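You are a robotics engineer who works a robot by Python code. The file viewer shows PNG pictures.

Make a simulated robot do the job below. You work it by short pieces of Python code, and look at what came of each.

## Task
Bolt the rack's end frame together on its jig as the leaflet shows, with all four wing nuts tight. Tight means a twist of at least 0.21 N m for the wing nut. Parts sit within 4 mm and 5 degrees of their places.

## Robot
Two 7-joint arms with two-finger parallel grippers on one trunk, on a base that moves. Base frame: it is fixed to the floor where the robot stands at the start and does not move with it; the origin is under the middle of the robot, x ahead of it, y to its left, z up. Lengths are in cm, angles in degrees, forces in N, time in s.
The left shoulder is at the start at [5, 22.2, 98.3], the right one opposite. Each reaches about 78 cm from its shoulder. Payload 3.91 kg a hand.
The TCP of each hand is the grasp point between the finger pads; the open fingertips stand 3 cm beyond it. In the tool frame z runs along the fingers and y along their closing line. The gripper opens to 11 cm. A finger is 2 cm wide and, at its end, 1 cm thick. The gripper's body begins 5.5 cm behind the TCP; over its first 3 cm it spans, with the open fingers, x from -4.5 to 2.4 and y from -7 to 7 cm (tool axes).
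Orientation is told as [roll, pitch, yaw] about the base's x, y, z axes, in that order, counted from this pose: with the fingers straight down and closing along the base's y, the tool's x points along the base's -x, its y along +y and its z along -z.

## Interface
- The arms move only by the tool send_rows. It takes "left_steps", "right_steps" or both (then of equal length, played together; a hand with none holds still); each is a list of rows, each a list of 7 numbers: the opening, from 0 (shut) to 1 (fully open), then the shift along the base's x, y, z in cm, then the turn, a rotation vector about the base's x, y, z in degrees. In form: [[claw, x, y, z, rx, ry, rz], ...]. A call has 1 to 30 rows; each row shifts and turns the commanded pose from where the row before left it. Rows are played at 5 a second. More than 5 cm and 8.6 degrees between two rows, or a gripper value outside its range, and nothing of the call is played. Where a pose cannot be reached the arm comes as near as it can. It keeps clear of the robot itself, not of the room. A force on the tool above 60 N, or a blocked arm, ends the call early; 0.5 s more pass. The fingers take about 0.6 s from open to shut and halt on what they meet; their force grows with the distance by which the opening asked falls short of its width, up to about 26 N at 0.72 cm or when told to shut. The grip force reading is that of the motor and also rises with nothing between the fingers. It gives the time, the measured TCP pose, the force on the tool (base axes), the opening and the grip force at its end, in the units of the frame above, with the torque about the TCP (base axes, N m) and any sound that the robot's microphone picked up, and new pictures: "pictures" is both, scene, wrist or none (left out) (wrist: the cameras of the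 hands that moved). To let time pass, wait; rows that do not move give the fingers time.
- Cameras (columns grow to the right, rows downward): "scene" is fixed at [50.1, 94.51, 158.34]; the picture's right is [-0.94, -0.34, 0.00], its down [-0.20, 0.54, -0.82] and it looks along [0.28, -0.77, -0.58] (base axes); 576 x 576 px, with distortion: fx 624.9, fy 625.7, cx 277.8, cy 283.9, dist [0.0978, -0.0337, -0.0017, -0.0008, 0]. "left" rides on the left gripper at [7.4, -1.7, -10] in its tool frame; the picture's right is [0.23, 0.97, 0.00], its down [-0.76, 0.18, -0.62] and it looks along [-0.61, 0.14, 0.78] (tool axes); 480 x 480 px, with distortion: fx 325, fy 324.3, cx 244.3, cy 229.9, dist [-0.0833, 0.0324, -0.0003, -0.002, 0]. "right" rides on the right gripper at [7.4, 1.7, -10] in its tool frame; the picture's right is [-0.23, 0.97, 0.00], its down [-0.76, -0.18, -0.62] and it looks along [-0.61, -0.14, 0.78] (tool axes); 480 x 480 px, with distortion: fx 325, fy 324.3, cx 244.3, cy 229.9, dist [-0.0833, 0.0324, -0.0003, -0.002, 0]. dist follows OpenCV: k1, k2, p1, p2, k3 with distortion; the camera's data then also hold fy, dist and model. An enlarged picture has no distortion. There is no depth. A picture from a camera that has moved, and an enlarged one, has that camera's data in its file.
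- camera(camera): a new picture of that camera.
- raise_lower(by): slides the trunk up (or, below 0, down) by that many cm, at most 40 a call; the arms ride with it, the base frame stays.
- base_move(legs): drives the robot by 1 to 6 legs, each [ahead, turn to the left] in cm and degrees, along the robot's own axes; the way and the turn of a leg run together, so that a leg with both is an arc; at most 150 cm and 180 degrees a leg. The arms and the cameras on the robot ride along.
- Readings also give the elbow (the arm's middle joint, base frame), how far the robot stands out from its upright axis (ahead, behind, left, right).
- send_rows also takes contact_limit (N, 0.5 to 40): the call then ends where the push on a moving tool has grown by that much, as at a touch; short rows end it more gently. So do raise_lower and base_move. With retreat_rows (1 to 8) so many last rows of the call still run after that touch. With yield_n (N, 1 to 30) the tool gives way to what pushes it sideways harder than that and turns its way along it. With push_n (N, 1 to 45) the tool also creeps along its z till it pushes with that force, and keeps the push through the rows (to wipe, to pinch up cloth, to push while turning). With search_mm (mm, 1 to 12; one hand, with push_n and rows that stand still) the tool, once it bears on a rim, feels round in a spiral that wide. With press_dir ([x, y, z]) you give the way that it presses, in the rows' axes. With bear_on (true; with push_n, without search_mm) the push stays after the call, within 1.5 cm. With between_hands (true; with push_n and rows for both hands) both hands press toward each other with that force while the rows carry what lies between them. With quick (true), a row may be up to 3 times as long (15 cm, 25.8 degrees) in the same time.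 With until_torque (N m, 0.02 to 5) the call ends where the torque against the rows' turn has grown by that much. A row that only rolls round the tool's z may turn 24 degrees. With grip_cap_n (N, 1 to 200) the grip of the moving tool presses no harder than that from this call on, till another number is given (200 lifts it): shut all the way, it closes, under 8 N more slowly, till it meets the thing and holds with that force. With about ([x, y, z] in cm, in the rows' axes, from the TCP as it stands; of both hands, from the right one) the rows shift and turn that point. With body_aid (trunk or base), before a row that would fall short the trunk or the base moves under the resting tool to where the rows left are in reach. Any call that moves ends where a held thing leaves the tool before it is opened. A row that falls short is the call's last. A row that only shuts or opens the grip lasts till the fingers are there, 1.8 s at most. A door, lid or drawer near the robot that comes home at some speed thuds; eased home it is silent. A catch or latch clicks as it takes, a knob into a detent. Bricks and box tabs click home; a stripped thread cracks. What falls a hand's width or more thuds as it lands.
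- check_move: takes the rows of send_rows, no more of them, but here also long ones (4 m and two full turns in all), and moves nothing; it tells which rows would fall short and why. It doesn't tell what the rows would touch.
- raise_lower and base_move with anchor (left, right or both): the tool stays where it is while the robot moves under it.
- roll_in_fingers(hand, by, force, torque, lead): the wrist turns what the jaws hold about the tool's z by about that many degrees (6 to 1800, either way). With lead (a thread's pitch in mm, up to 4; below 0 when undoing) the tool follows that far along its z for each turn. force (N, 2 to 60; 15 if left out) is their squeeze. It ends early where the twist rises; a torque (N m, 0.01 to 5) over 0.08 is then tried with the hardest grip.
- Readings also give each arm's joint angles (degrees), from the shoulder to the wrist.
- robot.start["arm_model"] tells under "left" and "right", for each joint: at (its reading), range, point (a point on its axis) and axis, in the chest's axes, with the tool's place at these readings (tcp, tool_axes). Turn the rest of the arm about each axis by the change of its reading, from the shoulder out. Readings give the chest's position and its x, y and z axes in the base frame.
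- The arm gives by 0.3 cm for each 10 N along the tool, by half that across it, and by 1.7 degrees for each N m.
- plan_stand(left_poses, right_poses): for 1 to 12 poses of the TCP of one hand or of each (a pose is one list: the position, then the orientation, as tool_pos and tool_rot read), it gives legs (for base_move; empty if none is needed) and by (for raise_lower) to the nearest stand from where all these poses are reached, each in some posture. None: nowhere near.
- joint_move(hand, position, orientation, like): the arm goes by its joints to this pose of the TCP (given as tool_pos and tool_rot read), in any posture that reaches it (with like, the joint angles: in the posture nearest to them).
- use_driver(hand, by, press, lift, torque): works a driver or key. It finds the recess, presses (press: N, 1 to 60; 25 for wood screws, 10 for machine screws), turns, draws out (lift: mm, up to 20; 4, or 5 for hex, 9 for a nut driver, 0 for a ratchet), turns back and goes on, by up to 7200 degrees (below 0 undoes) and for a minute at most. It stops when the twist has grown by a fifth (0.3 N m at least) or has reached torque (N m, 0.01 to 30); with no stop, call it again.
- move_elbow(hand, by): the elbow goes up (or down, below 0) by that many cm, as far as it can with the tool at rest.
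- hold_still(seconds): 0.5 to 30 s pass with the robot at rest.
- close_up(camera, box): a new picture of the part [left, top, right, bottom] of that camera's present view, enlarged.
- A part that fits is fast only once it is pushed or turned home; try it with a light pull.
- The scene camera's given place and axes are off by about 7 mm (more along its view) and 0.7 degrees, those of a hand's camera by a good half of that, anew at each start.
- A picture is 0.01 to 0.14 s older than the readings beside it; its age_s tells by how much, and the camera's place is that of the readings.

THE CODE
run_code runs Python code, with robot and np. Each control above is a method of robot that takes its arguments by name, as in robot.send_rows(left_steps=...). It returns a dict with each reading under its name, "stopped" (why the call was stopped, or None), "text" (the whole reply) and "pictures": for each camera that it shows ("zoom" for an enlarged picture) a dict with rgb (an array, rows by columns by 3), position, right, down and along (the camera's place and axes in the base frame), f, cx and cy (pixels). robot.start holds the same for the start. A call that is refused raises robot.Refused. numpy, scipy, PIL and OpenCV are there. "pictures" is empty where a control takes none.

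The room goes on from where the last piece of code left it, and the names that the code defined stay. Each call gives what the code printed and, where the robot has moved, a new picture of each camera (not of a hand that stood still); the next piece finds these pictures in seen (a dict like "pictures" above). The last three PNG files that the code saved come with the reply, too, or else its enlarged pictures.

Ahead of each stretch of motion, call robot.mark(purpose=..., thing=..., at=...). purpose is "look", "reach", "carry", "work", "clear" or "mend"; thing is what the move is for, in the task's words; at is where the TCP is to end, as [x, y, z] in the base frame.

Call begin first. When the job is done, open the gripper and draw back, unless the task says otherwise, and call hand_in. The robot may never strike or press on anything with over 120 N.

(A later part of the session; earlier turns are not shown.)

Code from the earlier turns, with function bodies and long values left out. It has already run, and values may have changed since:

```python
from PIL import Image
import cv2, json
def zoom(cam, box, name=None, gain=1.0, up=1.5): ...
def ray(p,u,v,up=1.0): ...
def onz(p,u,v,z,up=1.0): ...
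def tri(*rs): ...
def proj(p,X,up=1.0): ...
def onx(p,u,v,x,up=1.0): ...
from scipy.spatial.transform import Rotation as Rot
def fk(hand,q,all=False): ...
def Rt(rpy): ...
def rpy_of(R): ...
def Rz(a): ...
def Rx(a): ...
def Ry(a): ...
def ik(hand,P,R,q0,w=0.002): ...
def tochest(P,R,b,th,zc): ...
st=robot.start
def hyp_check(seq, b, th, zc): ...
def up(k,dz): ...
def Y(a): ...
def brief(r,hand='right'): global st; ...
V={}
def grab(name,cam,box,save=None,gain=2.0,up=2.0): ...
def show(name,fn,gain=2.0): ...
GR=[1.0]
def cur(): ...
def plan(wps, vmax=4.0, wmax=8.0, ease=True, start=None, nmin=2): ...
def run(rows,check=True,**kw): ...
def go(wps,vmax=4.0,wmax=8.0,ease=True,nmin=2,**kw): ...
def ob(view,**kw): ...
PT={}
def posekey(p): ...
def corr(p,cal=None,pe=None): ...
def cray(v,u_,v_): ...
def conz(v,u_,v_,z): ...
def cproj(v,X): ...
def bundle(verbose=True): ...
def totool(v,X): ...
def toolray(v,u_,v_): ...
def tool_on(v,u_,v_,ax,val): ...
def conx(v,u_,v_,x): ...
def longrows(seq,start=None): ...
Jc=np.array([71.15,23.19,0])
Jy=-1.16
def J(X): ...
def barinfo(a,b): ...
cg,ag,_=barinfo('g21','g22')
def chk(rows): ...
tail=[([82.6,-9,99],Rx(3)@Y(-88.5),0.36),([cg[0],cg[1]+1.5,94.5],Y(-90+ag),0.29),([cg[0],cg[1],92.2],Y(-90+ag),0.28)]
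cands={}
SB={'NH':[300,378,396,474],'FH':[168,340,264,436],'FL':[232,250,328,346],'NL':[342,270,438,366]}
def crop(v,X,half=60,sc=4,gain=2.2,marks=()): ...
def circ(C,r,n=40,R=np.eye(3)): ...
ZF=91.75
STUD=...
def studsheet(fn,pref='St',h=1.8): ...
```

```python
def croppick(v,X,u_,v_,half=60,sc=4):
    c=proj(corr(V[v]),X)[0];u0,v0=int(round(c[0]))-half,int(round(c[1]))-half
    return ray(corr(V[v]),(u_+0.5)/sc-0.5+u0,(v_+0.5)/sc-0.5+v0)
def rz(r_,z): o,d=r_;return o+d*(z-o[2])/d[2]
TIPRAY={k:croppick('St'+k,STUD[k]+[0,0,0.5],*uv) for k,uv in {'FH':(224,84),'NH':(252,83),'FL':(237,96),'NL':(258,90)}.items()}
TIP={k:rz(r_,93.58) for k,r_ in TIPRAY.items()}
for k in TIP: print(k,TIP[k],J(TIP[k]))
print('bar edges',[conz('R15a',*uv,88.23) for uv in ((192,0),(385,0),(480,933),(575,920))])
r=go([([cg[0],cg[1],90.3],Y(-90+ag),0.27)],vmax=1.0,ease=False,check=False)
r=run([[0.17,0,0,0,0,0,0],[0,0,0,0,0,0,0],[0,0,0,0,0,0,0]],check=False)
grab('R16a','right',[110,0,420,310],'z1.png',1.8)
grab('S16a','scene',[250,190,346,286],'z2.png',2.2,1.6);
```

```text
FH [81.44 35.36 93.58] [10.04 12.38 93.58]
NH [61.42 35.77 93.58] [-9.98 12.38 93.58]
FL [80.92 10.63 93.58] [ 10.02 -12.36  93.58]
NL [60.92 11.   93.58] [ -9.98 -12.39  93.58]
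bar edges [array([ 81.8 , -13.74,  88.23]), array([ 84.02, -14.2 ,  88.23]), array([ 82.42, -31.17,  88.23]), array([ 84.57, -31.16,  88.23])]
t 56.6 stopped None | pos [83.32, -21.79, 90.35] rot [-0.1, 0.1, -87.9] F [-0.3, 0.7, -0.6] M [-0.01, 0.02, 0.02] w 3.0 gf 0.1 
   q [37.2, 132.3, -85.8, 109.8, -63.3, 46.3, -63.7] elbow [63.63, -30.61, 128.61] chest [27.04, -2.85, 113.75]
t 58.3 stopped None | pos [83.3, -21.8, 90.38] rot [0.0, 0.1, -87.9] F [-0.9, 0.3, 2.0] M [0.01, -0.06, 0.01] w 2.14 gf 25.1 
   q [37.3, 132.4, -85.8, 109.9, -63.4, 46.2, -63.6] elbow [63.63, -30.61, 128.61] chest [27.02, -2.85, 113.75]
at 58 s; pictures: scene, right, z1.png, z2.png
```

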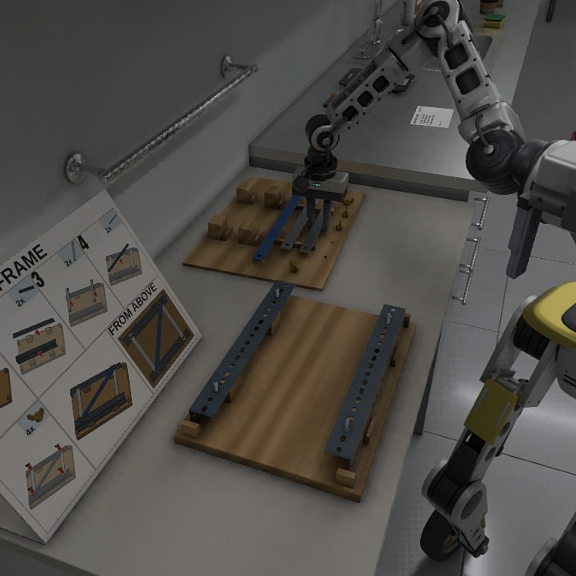

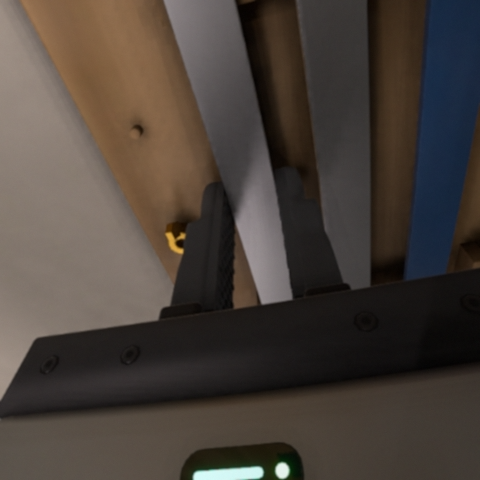

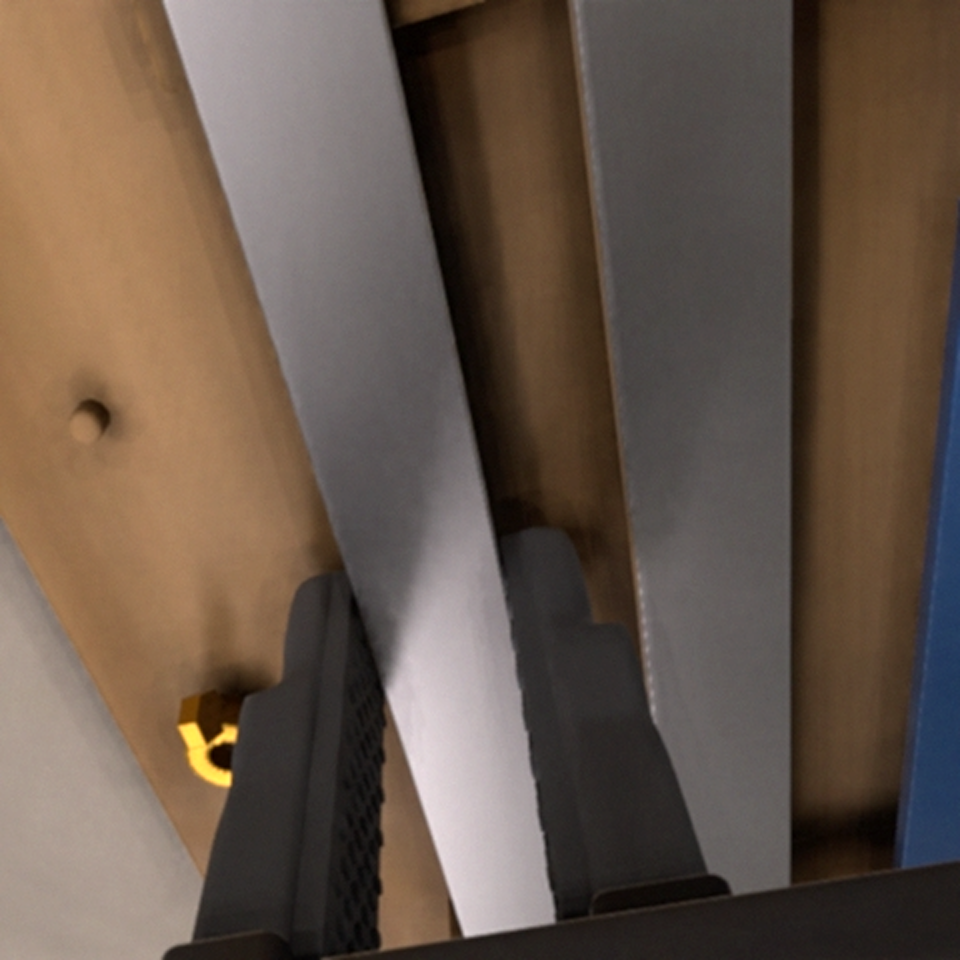

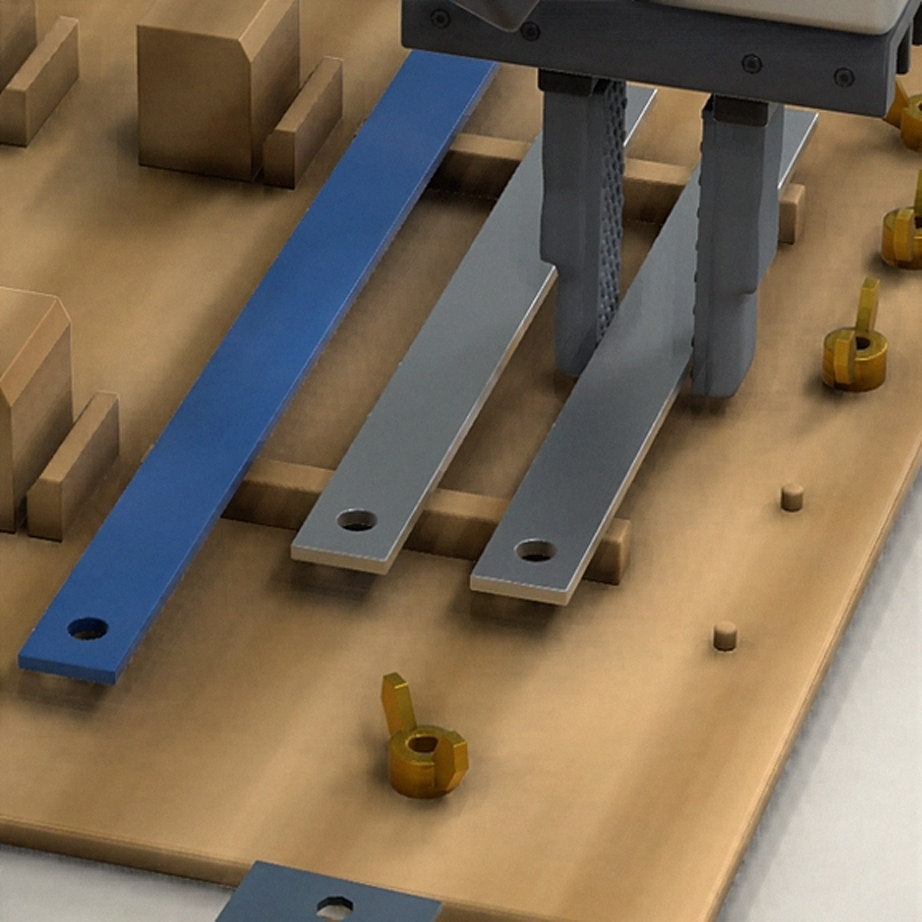

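```python
Pg,Rg=cur()
h1=conz('S16a',535,550,88.23);h0=conz('S15a',540,551,88.23);dh=h1-h0;print(h0,dh)
HB=[PT['g21']+dh,PT['g22']+dh]
HT=[Rg.T@(h-Pg) for h in HB];print(HT)
def barpose(HT,a,b,ztop):
    # tool pose that puts hole 0 over a and hole 1 over b, level, the bar's top at ztop
    a=np.array([a[0],a[1],ztop]);b=np.array([b[0],b[1],ztop]);e=(b-a)/np.linalg.norm(b-a)
    t=(HT[1]-HT[0]);t/=np.linalg.norm(t);zt=np.array([0,0,1.])-t*t[2];zt/=np.linalg.norm(zt)
    Rn=np.array([e,np.cross([0,0,-1],e),[0,0,-1]]).T@np.array([t,np.cross(zt,t),zt])
    return (a+b)/2-Rn@(HT[0]+HT[1])/2,Rn
Pn,Rn=barpose(HT,TIP['NH'],TIP['FH'],94.4);print(Pn,rpy_of(Rn))
robot.mark(purpose='carry',thing='first cross bar',at=[float(Pn[0]),float(Pn[1]),94.2])
r=go([(Pg+[0,0,3.0],Rg,0),([82,-16,98.5],Y(-82),0),([75,12,100],Y(-35),0),([71.8,32.5,99],Y(-4),0),(Pn,Rn,0)],vmax=3.8,wmax=7.5)
def hover_views(tag,ks):
    for k in ks: grab(tag+k,'scene',SB[k],None,2.2,1.0)
hover_views('H1',['NH','FH']);grab('L17','left',[40,0,140,100],None,2,1.0);grab('R17a','right',[110,0,420,310],'z2.png',1.8)
def barsheet(tag,ks,fn,left=None):
    P,R=cur();ims=[]
    for k,h in zip(ks,HT):
        X=P+R@h;print(k,'hole (kin)',X,'tip',TIP[k])
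        ims.append(crop(tag+k,TIP[k]+[0,0,0.3],half=80,sc=3,marks=[(circ(X,0.4),(255,0,0)),(circ(TIP[k],0.17),(0,255,0))])[0])
    if left:
        X=P+R@HT[ks.index('NH')]
        ims.append(crop(left,TIP['NH']+[0,0,0.3],half=80,sc=3,marks=[(circ(X,0.4),(255,0,0)),(circ(TIP['NH'],0.17),(0,255,0))])[0])
    Image.fromarray(np.hstack(ims)).save(fn)
barsheet('H1',['NH','FH'],'z1.png','L17')
```

```text
[ 82.8  -11.92  88.23] [ 0.12 -0.    0.  ]
[array([ 9.88, -0.02,  2.16]), array([-10.13,  -0.02,   2.13])]
[71.31 35.59 96.54] [-0.    0.08 -1.16]
t 64.0 stopped None | pos [71.33, 35.56, 96.47] rot [-0.2, 0.1, -1.0] F [0.1, 0.0, -1.6] M [0.02, 0.0, -0.01] w 2.14 gf 25.5 
   q [86.4, 30.7, -80.7, 69.3, -95.4, 96.1, -80.5] elbow [73.95, 6.84, 112.57] chest [27.12, -2.84, 114.06]
NH hole (kin) [61.45 35.7  94.33] tip [61.42 35.77 93.58]
FH hole (kin) [81.45 35.36 94.32] tip [81.44 35.36 93.58]
at 64 s; pictures: scene, right, z2.png, z1.png
```

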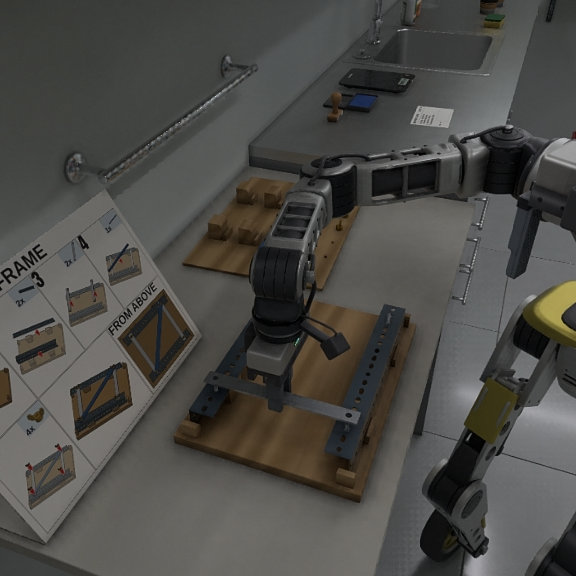

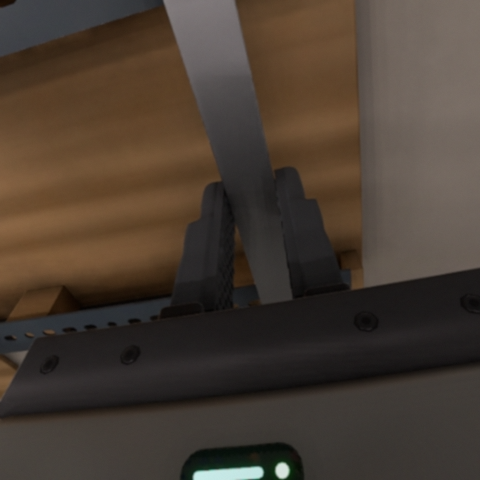

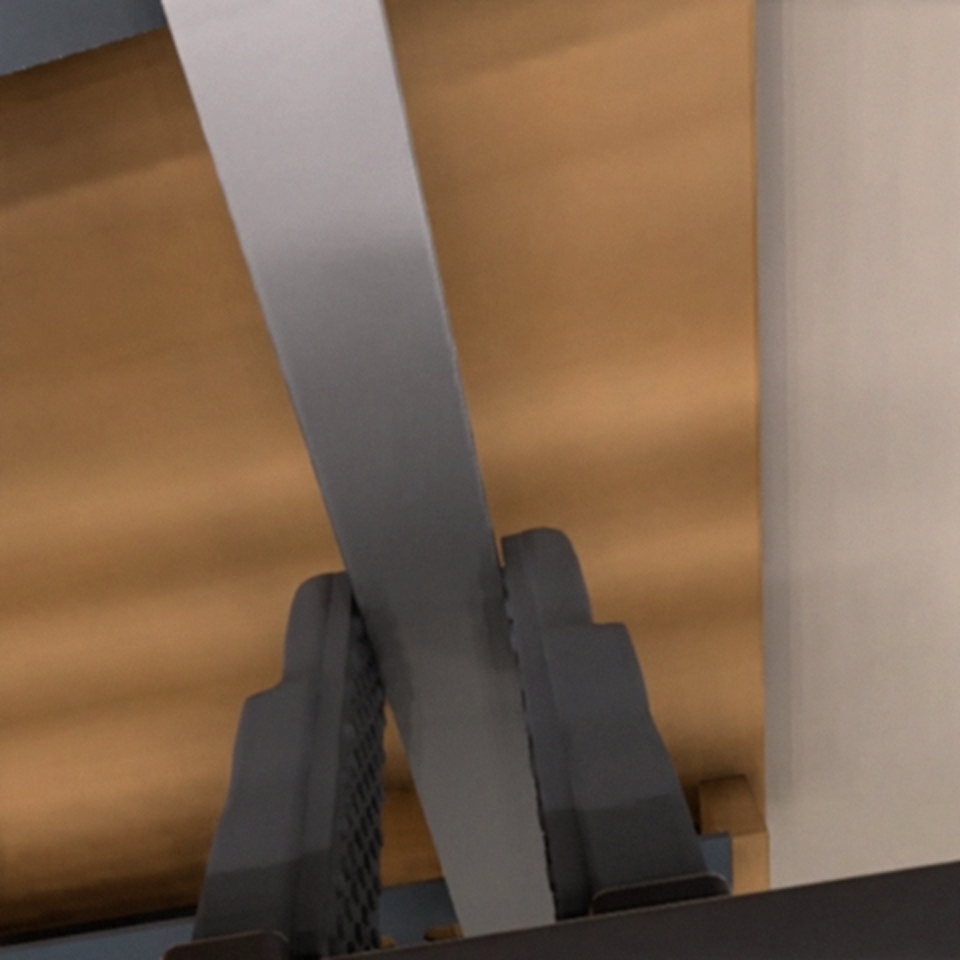

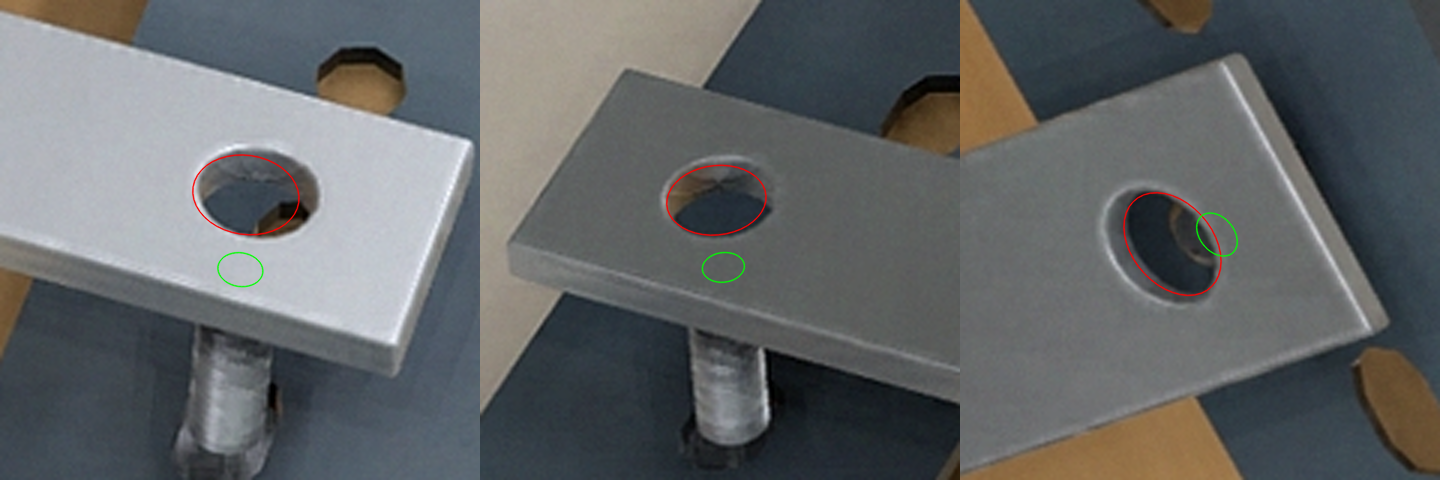

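```python
P,R=cur()
T=np.array([P[0]+0.04,P[1]+0.06,0]);Rd=Rx(0.15)@Rz(-0.05)@R
r=go([(T+[0,0,96.0],Rd,0),(T+[0,0,95.2],Rd,0),(T+[0,0,93.95],Rd,0)],vmax=0.3,contact_limit=5,check=False)
hover_views('H2',['NH','FH']);grab('L18','left',[40,0,140,100],None,2,1.0)
barsheet('H2',['NH','FH'],'z1.png','L18')
```

```text
t 66.9 stopped stopped in row 11 (right hand): the force on the tool changed by as much as was asked; the commanded pose now lies on the row's line, as far along as the tool got | pos [71.34, 35.64, 94.32] rot [0.2, 0.1, -0.9] F [0.6, 0.7, 0.8] M [-0.02, 0.01, -0.02] w 2.14 gf 25.7 
   q [84.2, 31.0, -81.4, 69.8, -96.6, 93.4, -80.4] elbow [73.63, 6.92, 111.77] chest [27.11, -2.86, 114.06]
NH hole (kin) [61.46 35.78 92.18] tip [61.42 35.77 93.58]
FH hole (kin) [81.46 35.47 92.17] tip [81.44 35.36 93.58]
at 67 s; pictures: scene, right, z1.png
```

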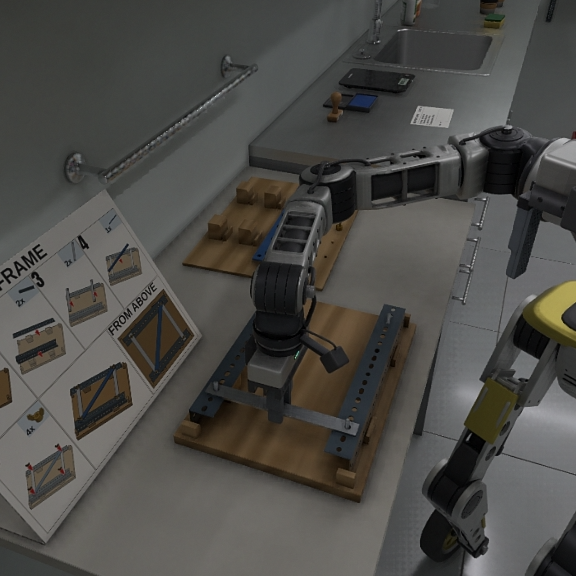

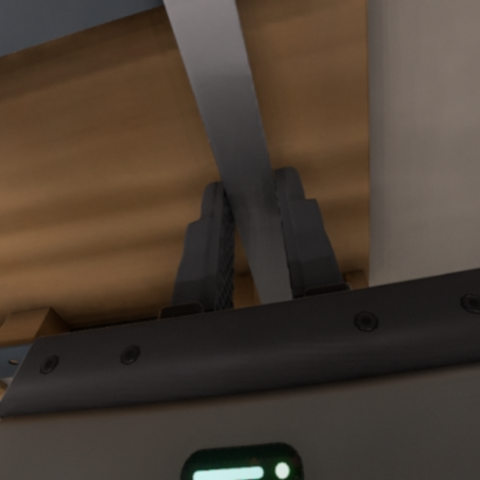

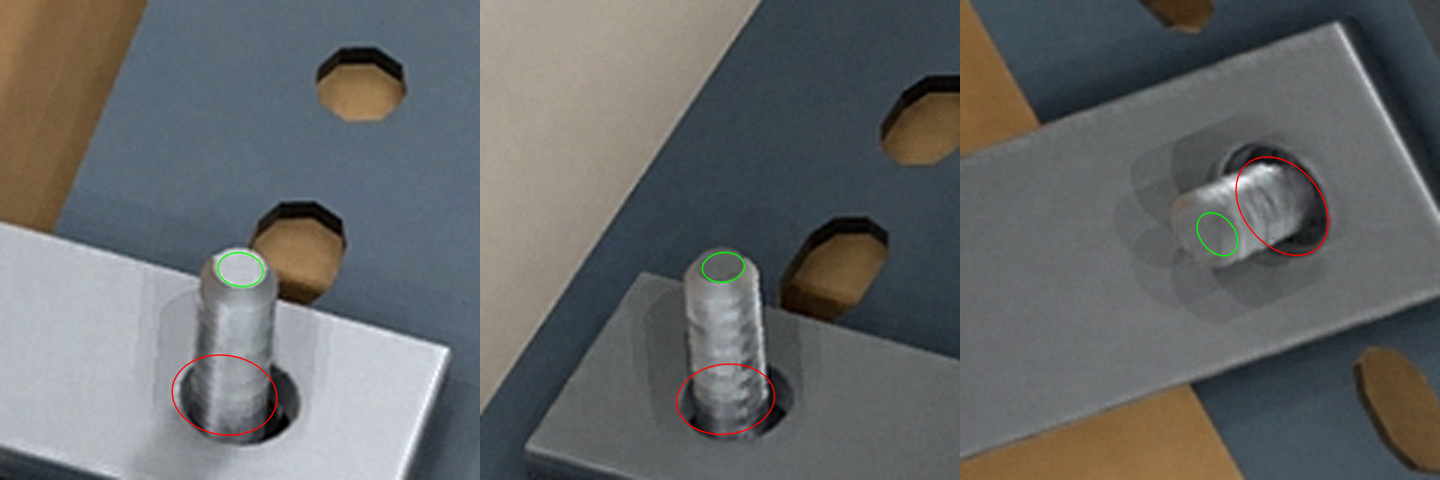

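```python
cg,ag,_=barinfo('g11','g12')
P,R=cur()
robot.mark(purpose='clear',thing='first cross bar',at=[71.3,35.6,97.5])
GR[0]=0.3
r=run([[0.26,0,0,0,0,0,0],[0.31,0,0,0.2,0,0,0],[0.31,0,0,1.2,0,0,0],[0.31,0,0,1.9,0,0,0]],check=False)
robot.mark(purpose='reach',thing='second cross bar',at=[float(cg[0]),float(cg[1]),90.3])
r=go([([72.5,30,100],Y(-8),0.3),([79,8,100.5],Y(-45),0.29),([86.5,-17,96.5],Y(-85),0.28),([cg[0],cg[1],92.4],Y(-90+ag),0.28),([cg[0],cg[1],90.3],Y(-90+ag),0.28)],vmax=3.8,wmax=7.5)
grab('R19a','right',[110,0,420,310],'z1.png',1.8)
grab('S19a','scene',[250,190,346,286],'z2.png',2.2,1.6);
```

```text
t 68.1 stopped None | pos [71.32, 35.73, 97.56] rot [0.2, 0.1, -0.9] F [0.9, 0.1, -0.3] M [0.0, -0.02, -0.05] w 3.44 gf 0.1 
   q [87.4, 30.7, -80.2, 69.4, -95.0, 96.9, -80.4] elbow [73.6, 7.15, 113.31] chest [27.09, -2.86, 114.06]
t 72.2 stopped None | pos [87.29, -21.83, 90.35] rot [-0.1, -0.1, -88.0] F [0.0, -0.4, 0.1] M [0.02, -0.01, -0.01] w 3.14 gf 0.1 
   q [85.4, 126.8, -97.5, 100.3, -89.3, 78.6, -58.1] elbow [62.84, -36.08, 114.7] chest [27.12, -2.87, 113.95]
at 72 s; pictures: scene, right, z1.png, z2.png
```

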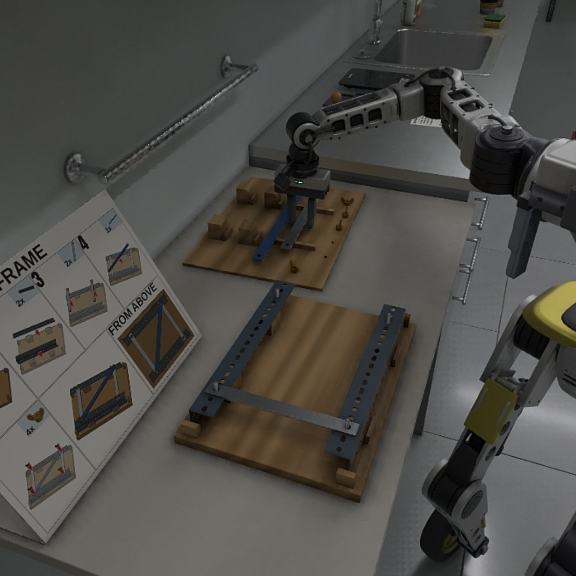

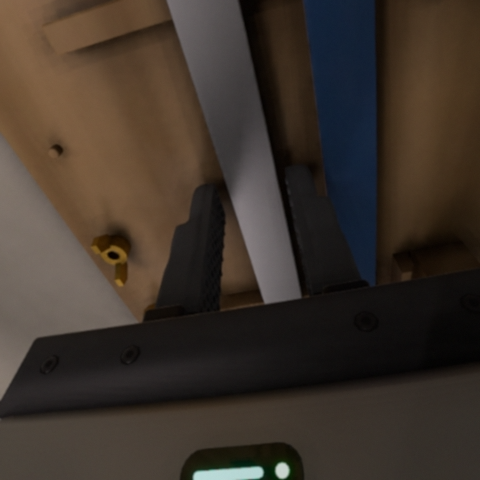

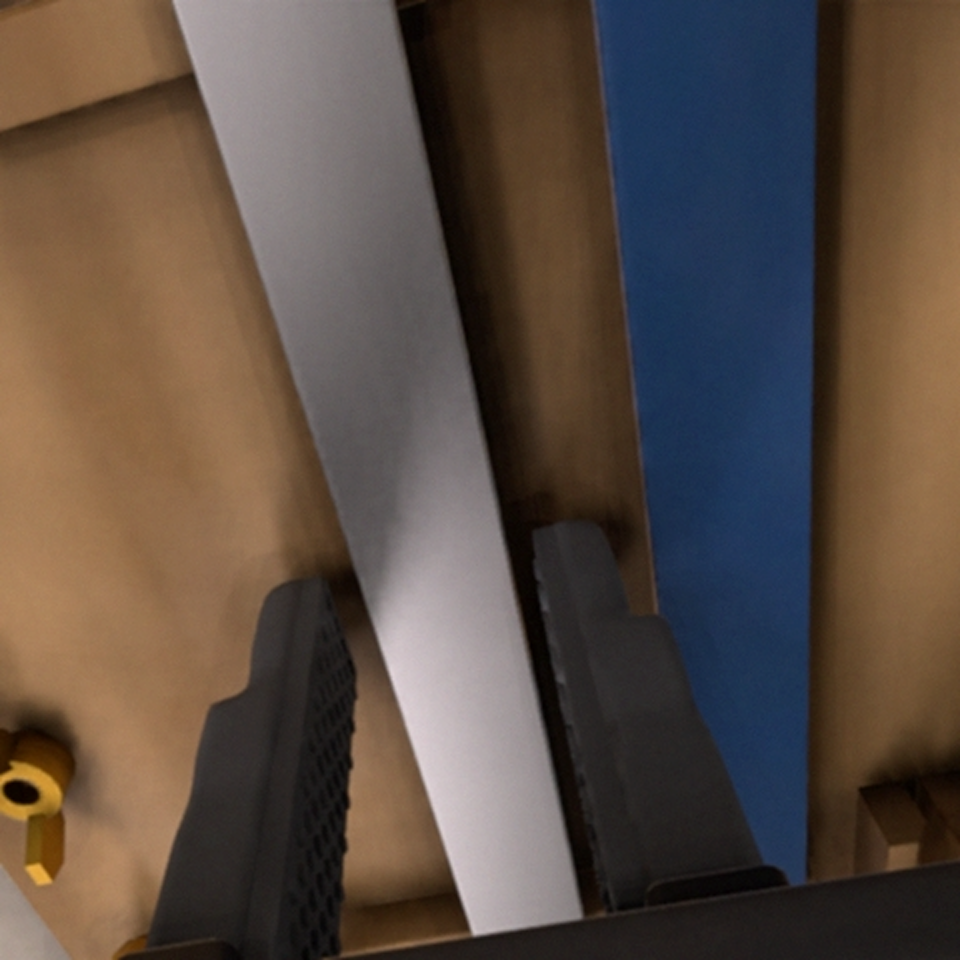

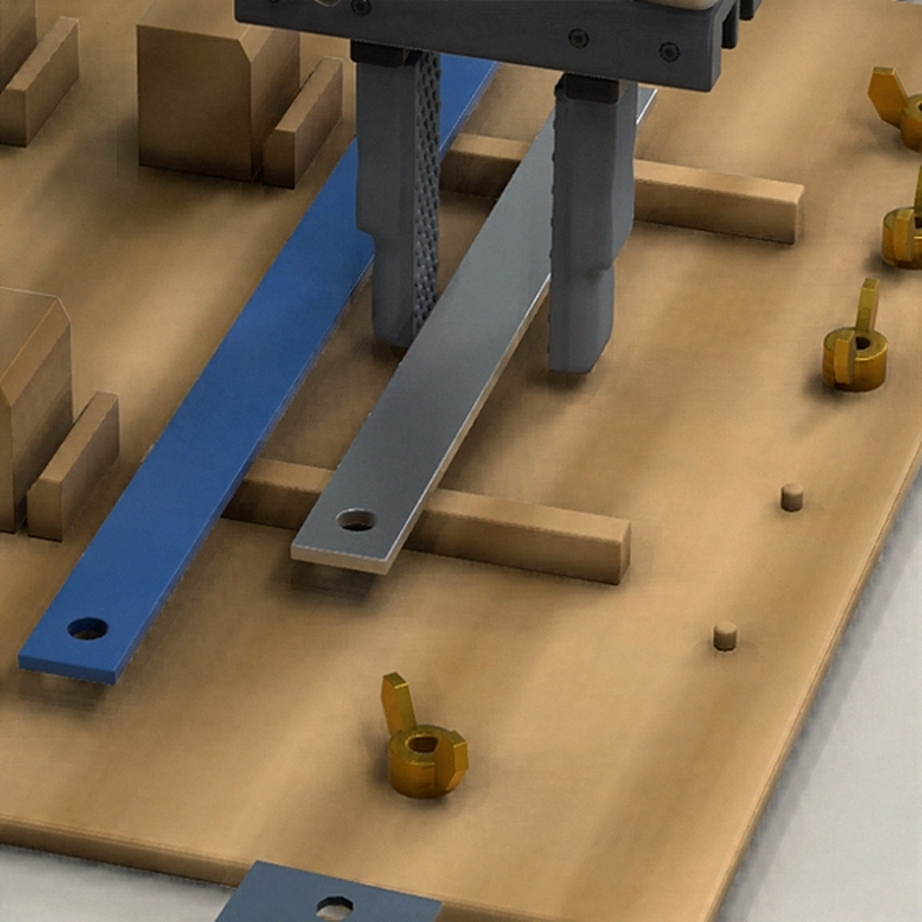

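```python
r=run([[0.17,0.04,0,0,0,0,0.1],[0,0,0,0,0,0,0],[0,0,0,0,0,0,0]],check=False)
grab('S20a','scene',[250,190,346,286],'z2.png',2.2,1.6);
Pg,Rg=cur()
HT=[Rg.T@(PT[k]-Pg) for k in ('g11','g12')];print(HT)
HT=[np.array([h[0],-0.02,h[2]]) for h in HT]
Pn,Rn=barpose(HT,TIP['NL'],TIP['FL'],94.4);print(Pn,rpy_of(Rn))
robot.mark(purpose='carry',thing='second cross bar',at=[float(Pn[0]),float(Pn[1]),94.2])
r=go([(Pg+[0,0,3.0],Rg,0),([85,-17,98.5],Y(-78),0),([77,-2,99.5],Y(-38),0),([71.5,9,98.8],Y(-5),0),(Pn,Rn,0)],vmax=3.8,wmax=7.5)
hover_views('H3',['NL','FL']);grab('R21a','right',[110,0,420,310],None,1.8)
barsheet('H3',['NL','FL'],'z1.png')
```

```text
t 72.9 stopped None | pos [87.23, -21.87, 90.37] rot [-0.1, -0.1, -88.0] F [0.6, -0.2, 0.0] M [-0.01, -0.01, -0.05] w 2.15 gf 25.6 
   q [85.4, 126.7, -97.5, 100.2, -89.3, 78.7, -58.1] elbow [62.68, -35.67, 114.86] chest [27.1, -2.88, 113.95]
[array([10.11,  0.11,  2.11]), array([-9.89,  0.18,  2.16])]
[71.03 10.84 96.54] [ 0.   -0.12 -1.06]
t 76.6 stopped None | pos [71.03, 10.72, 96.21] rot [-0.1, -0.1, -0.9] F [-0.9, -0.4, -2.3] M [-0.02, 0.02, -0.01] w 2.12 gf 25.8 
   q [77.6, 79.4, -74.4, 126.4, -89.8, 94.2, -71.9] elbow [77.37, -17.33, 113.12] chest [27.06, -2.91, 114.34]
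NL hole (kin) [60.93 10.86 94.08] tip [60.92 11.   93.58]
FL hole (kin) [80.92 10.54 94.07] tip [80.92 10.63 93.58]
at 77 s; pictures: scene, right, z2.png, z1.png
```

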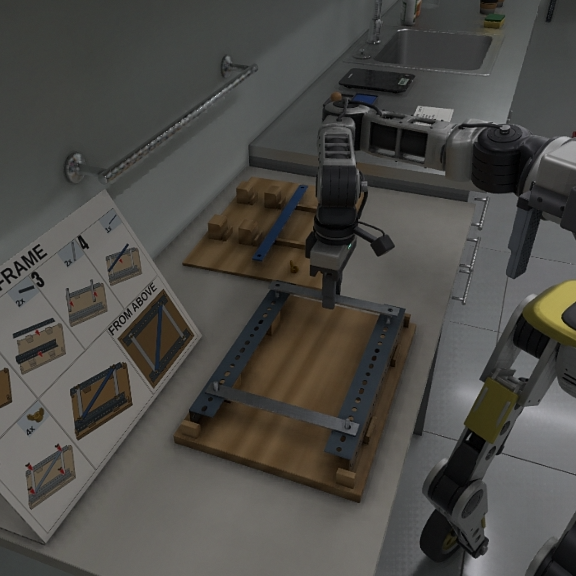

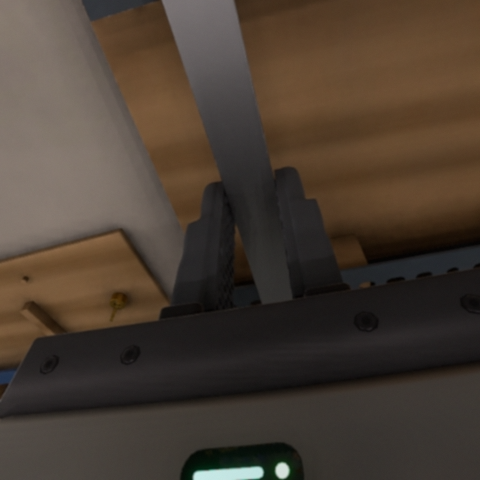

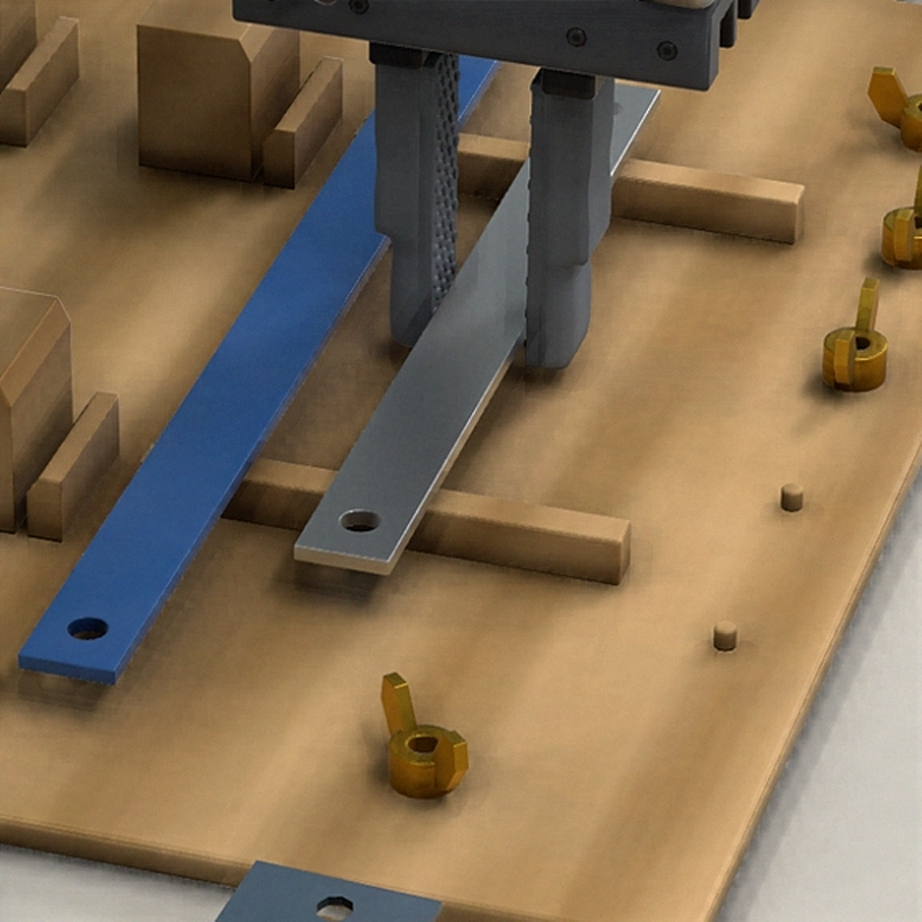

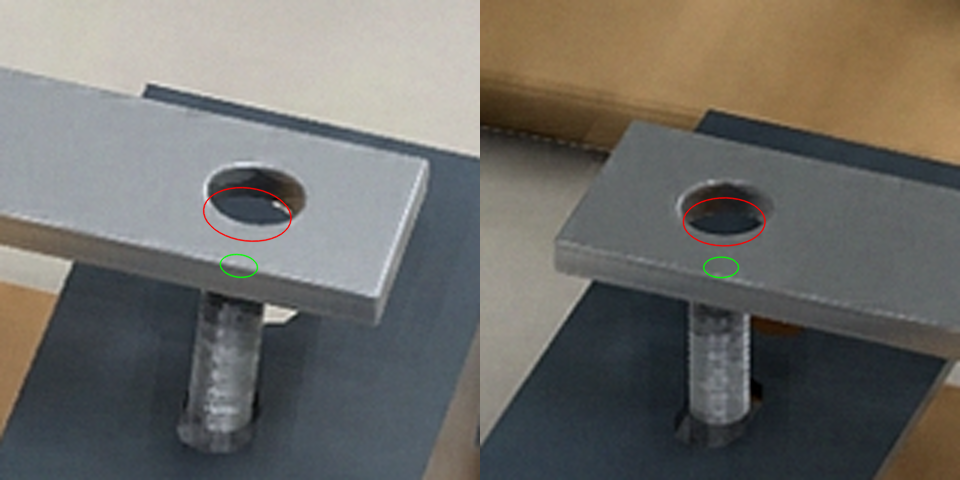

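```python
r2=robot.camera(camera='right');print(r2['text'][:600]);print(r2['pictures']['right']['position'],V['R21a']['position'],seen['right']['position'],P,cur()[0]+cur()[1]@np.array([7.4,1.7,-10]))
grab('R21b','right',[0,0,480,480],'z1.png',1.8)
grab('R21c','right',[0,200,160,360],'z2.png',1.8)
for k in ('trNH','n1','p1','bFLa','bFLb','bFLa0'): print(k,cproj('R21b',PT[k]),cproj('R21c',PT[k]))
```

```text
taken
[ 63.79  12.45 106.31] [ 63.79  12.45 106.31] [ 63.79  12.45 106.31] [71.34 35.64 94.32] [ 63.64  12.55 106.19]
trNH [[248.99 461.62]] [[728.57 189.45]]
n1 [[242.9  601.09]] [[710.3  607.64]]
p1 [[ 57.63 557.61]] [[154.8  477.28]]
bFLa [[727.5  532.53]] [[2163.3   402.06]]
bFLb [[612.54 551.62]] [[1818.61  459.31]]
bFLa0 [[698.01 462.7 ]] [[2074.87  192.7 ]]
at 77 s; pictures: z1.png, z2.png
```

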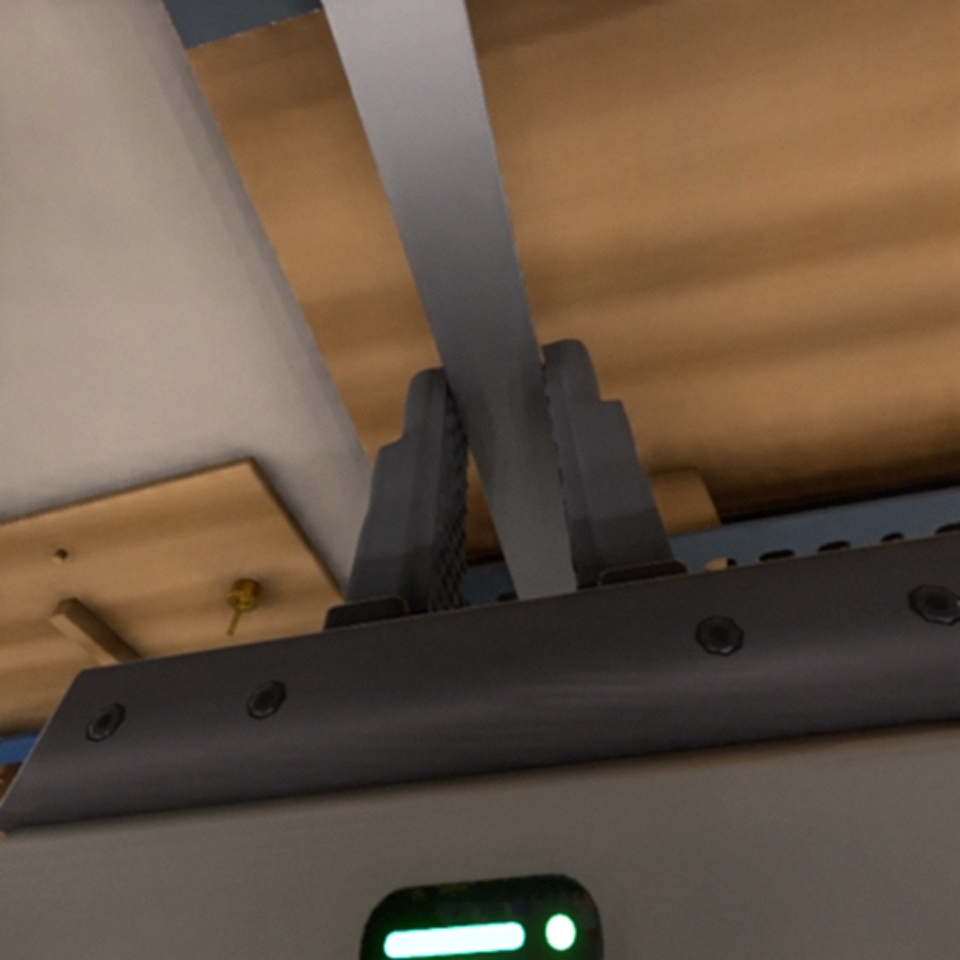

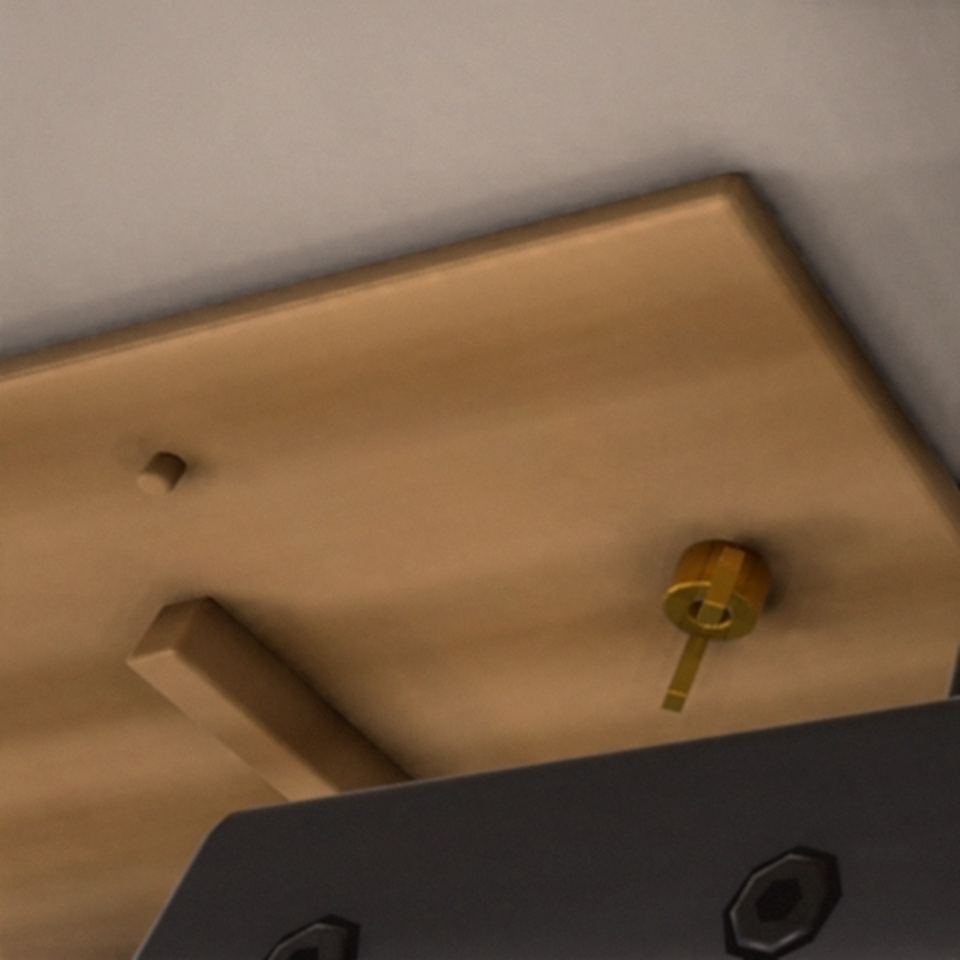

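```python
seenk=set();offs=[];rots=[]
for n,p in V.items():
    if p['cam']=='right' and posekey(p) not in seenk:
        seenk.add(posekey(p));R=Rt(p['tr']);C=np.array([p['right'],p['down'],p['along']]).T
        offs.append(R.T@(p['position']-p['tp']));rots.append(Rot.from_matrix(R.T@C))
        last=n
M=Rot.concatenate(rots).mean();offs=np.array(offs)
with np.printoptions(precision=3):
    for o,r_ in zip(offs,rots): print(o,(r_*M.inv()).as_rotvec(degrees=True))
    print(offs.mean(0),offs.std(0))
CO=offs.mean(0);CM=M.as_matrix()
def campose(p):
    C=np.array([p['right'],p['down'],p['along']]).T;U,_,Wt=np.linalg.svd(C);R=U@Wt@CM.T
    return np.array(p['position'])-R@CO,R
print(campose(V['R21a'])[0],rpy_of(campose(V['R21a'])[1]))
print('n1 seen at',conz('R21c',710,611,PT['n1'][2]),PT['n1'],'p1',conz('R21c',152,483,PT['p1'][2]),PT['p1'])
print('jig edge',J(conz('R21b',188,50,87.57)),J(conz('R21b',372,470,87.57)))
```

```text
[  7.309   1.585 -10.07 ] [ 0.032 -0.07  -0.046]
[ 7.468  1.646 -9.96 ] [ 0.127  0.036 -0.047]
[  7.212   1.715 -10.   ] [-0.093 -0.136  0.025]
[  7.408   1.718 -10.067] [ 0.036 -0.004  0.016]
[ 7.161  1.609 -9.967] [-0.006  0.006  0.046]
[  7.354   1.647 -10.039] [-0.061 -0.01   0.025]
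[ 7.363  1.693 -9.804] [-0.06  -0.142 -0.146]
[  7.176   1.897 -10.003] [ 0.054 -0.168 -0.049]
[ 7.244  1.785 -9.916] [-0.01  -0.052  0.109]
[  7.371   1.765 -10.124] [-0.154 -0.016  0.026]
[  7.211   1.787 -10.032] [0.054 0.151 0.084]
[  7.134   1.495 -10.005] [-0.133  0.145  0.028]
[  7.216   1.782 -10.087] [-0.043 -0.029 -0.074]
[  7.324   1.773 -10.168] [ 0.031  0.065 -0.046]
[ 7.458  1.841 -9.907] [0.135 0.021 0.058]
[ 7.202  1.654 -9.917] [ 0.063  0.069 -0.092]
[  7.22    1.739 -10.064] [ 0.016  0.016 -0.096]
[ 7.31   1.619 -9.916] [0.03  0.024 0.176]
[  7.249   1.598 -10.115] [-0.019  0.095  0.004]
[  7.284   1.703 -10.009] [0.097 0.097 0.089]
[71.05 10.62 96.3 ] [-0.08 -0.01 -0.9 ]
n1 seen at [83.17 -5.   87.53] [83.1  -4.96 87.53] p1 [ 78.68 -12.19  87.08] [ 78.58 -12.06  87.08]
jig edge [ -8.06 -18.91  87.57] [  6.24 -19.08  87.57]
at 77 s; pictures: none, as the robot has not moved
```

```python
def cur():
    P=np.array(st['right_tool_pos'],float);R=Rt(st['right_tool_rot'])
    p=robot.close_up(camera='right',box=[200,200,280,280])['pictures']['zoom']
    P2,R2=campose(p)
    return (P+P2)/2,Rot.from_matrix([R,R2]).mean().as_matrix()
for z in (94.13,94.25):
    print(z,rz(croppick('H3NL',TIP['NL']+[0,0,0.3],256,194,80,3),z),rz(croppick('H3FL',TIP['FL']+[0,0,0.3],245,209,80,3),z))
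P,R=cur();print(P)
T=np.array([P[0]+0.02,P[1]+0.24,0]);Rd=Rz(-0.15)@R
r=go([(T+[0,0,96.15],Rd,0),(T+[0,0,95.2],Rd,0),(T+[0,0,93.9],Rd,0)],vmax=0.3,contact_limit=5,check=False)
hover_views('H4',['NL','FL'])
barsheet('H4',['NL','FL'],'z1.png')
```

```text
94.13 [60.9  10.6  94.13] [80.95 10.42 94.13]
94.25 [60.88 10.76 94.25] [80.89 10.58 94.25]
[71.04 10.67 96.26]
t 78.1 stopped stopped in row 5 (right hand): the force on the tool changed by as much as was asked; the commanded pose now lies on the row's line, as far along as the tool got | pos [71.08, 11.15, 96.07] rot [-0.1, -0.1, -0.9] F [0.8, -0.5, 0.4] M [-0.04, -0.02, -0.02] w 2.12 gf 26.0 
   q [77.1, 78.5, -74.4, 125.6, -90.4, 93.9, -71.9] elbow [77.79, -16.94, 113.16] chest [27.05, -2.91, 114.33]
NL hole (kin) [60.93 11.24 93.92] tip [60.92 11.   93.58]
FL hole (kin) [80.92 10.92 93.9 ] tip [80.92 10.63 93.58]
at 78 s; pictures: scene, right, z1.png
```

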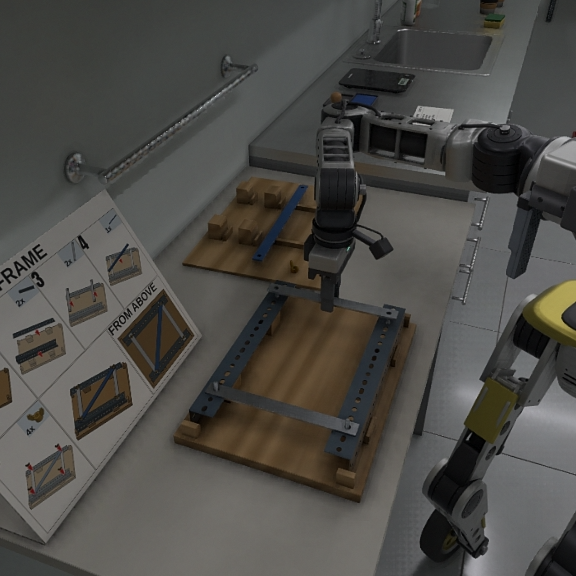

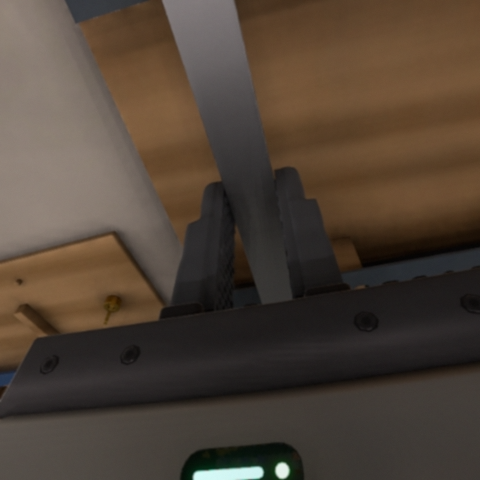

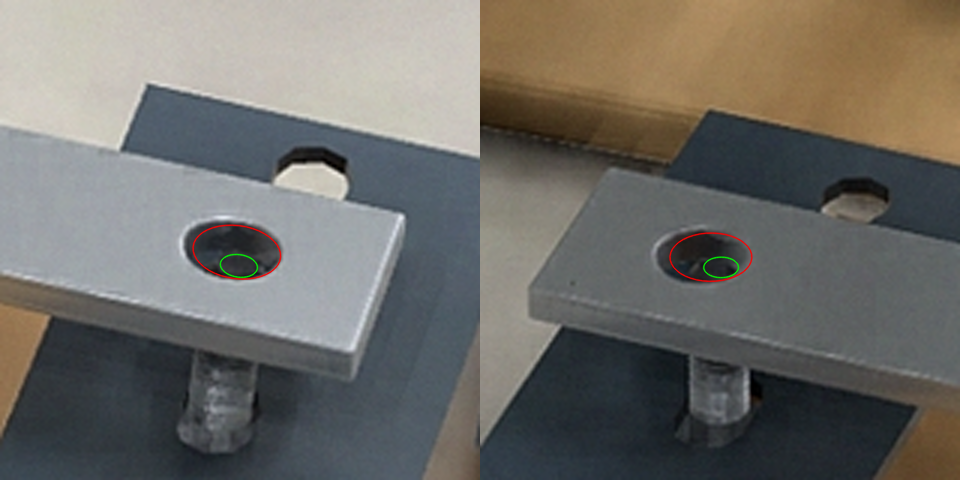

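```python
a=rz(croppick('H4NL',TIP['NL']+[0,0,0.3],232,249,80,3),93.92);b=rz(croppick('H4FL',TIP['FL']+[0,0,0.3],223,257,80,3),93.92)
print(a-TIP['NL'],b-TIP['FL'])
d=-((a-TIP['NL'])+(b-TIP['FL']))/2
rows=[[0,d[0]*0.6,d[1]*0.6,0.08,0,0,0],[0,d[0]*0.4,d[1]*0.4,0,0,0,0],[0,0,0,-0.12,0,0,0],[0,0,0,-0.2,0,0,0]]+[[0,0,0,-0.3,0,0,0]]*6
r=run(rows,check=False,contact_limit=6)
hover_views('H5',['NL','FL'])
barsheet('H5',['NL','FL'],'z1.png')
```

```text
[0.05 0.21 0.34] [0.06 0.34 0.34]
t 80.5 stopped None | pos [70.98, 10.77, 94.19] rot [-0.1, -0.1, -0.9] F [0.4, -0.7, 2.3] M [0.04, -0.02, -0.02] w 2.12 gf 26.6 
   q [74.6, 79.3, -75.7, 126.1, -92.8, 91.0, -72.1] elbow [77.59, -17.29, 112.92] chest [27.04, -2.91, 114.35]
NL hole (kin) [60.88 10.95 91.99] tip [60.92 11.   93.58]
FL hole (kin) [80.88 10.63 91.96] tip [80.92 10.63 93.58]
at 81 s; pictures: scene, right, z1.png
```

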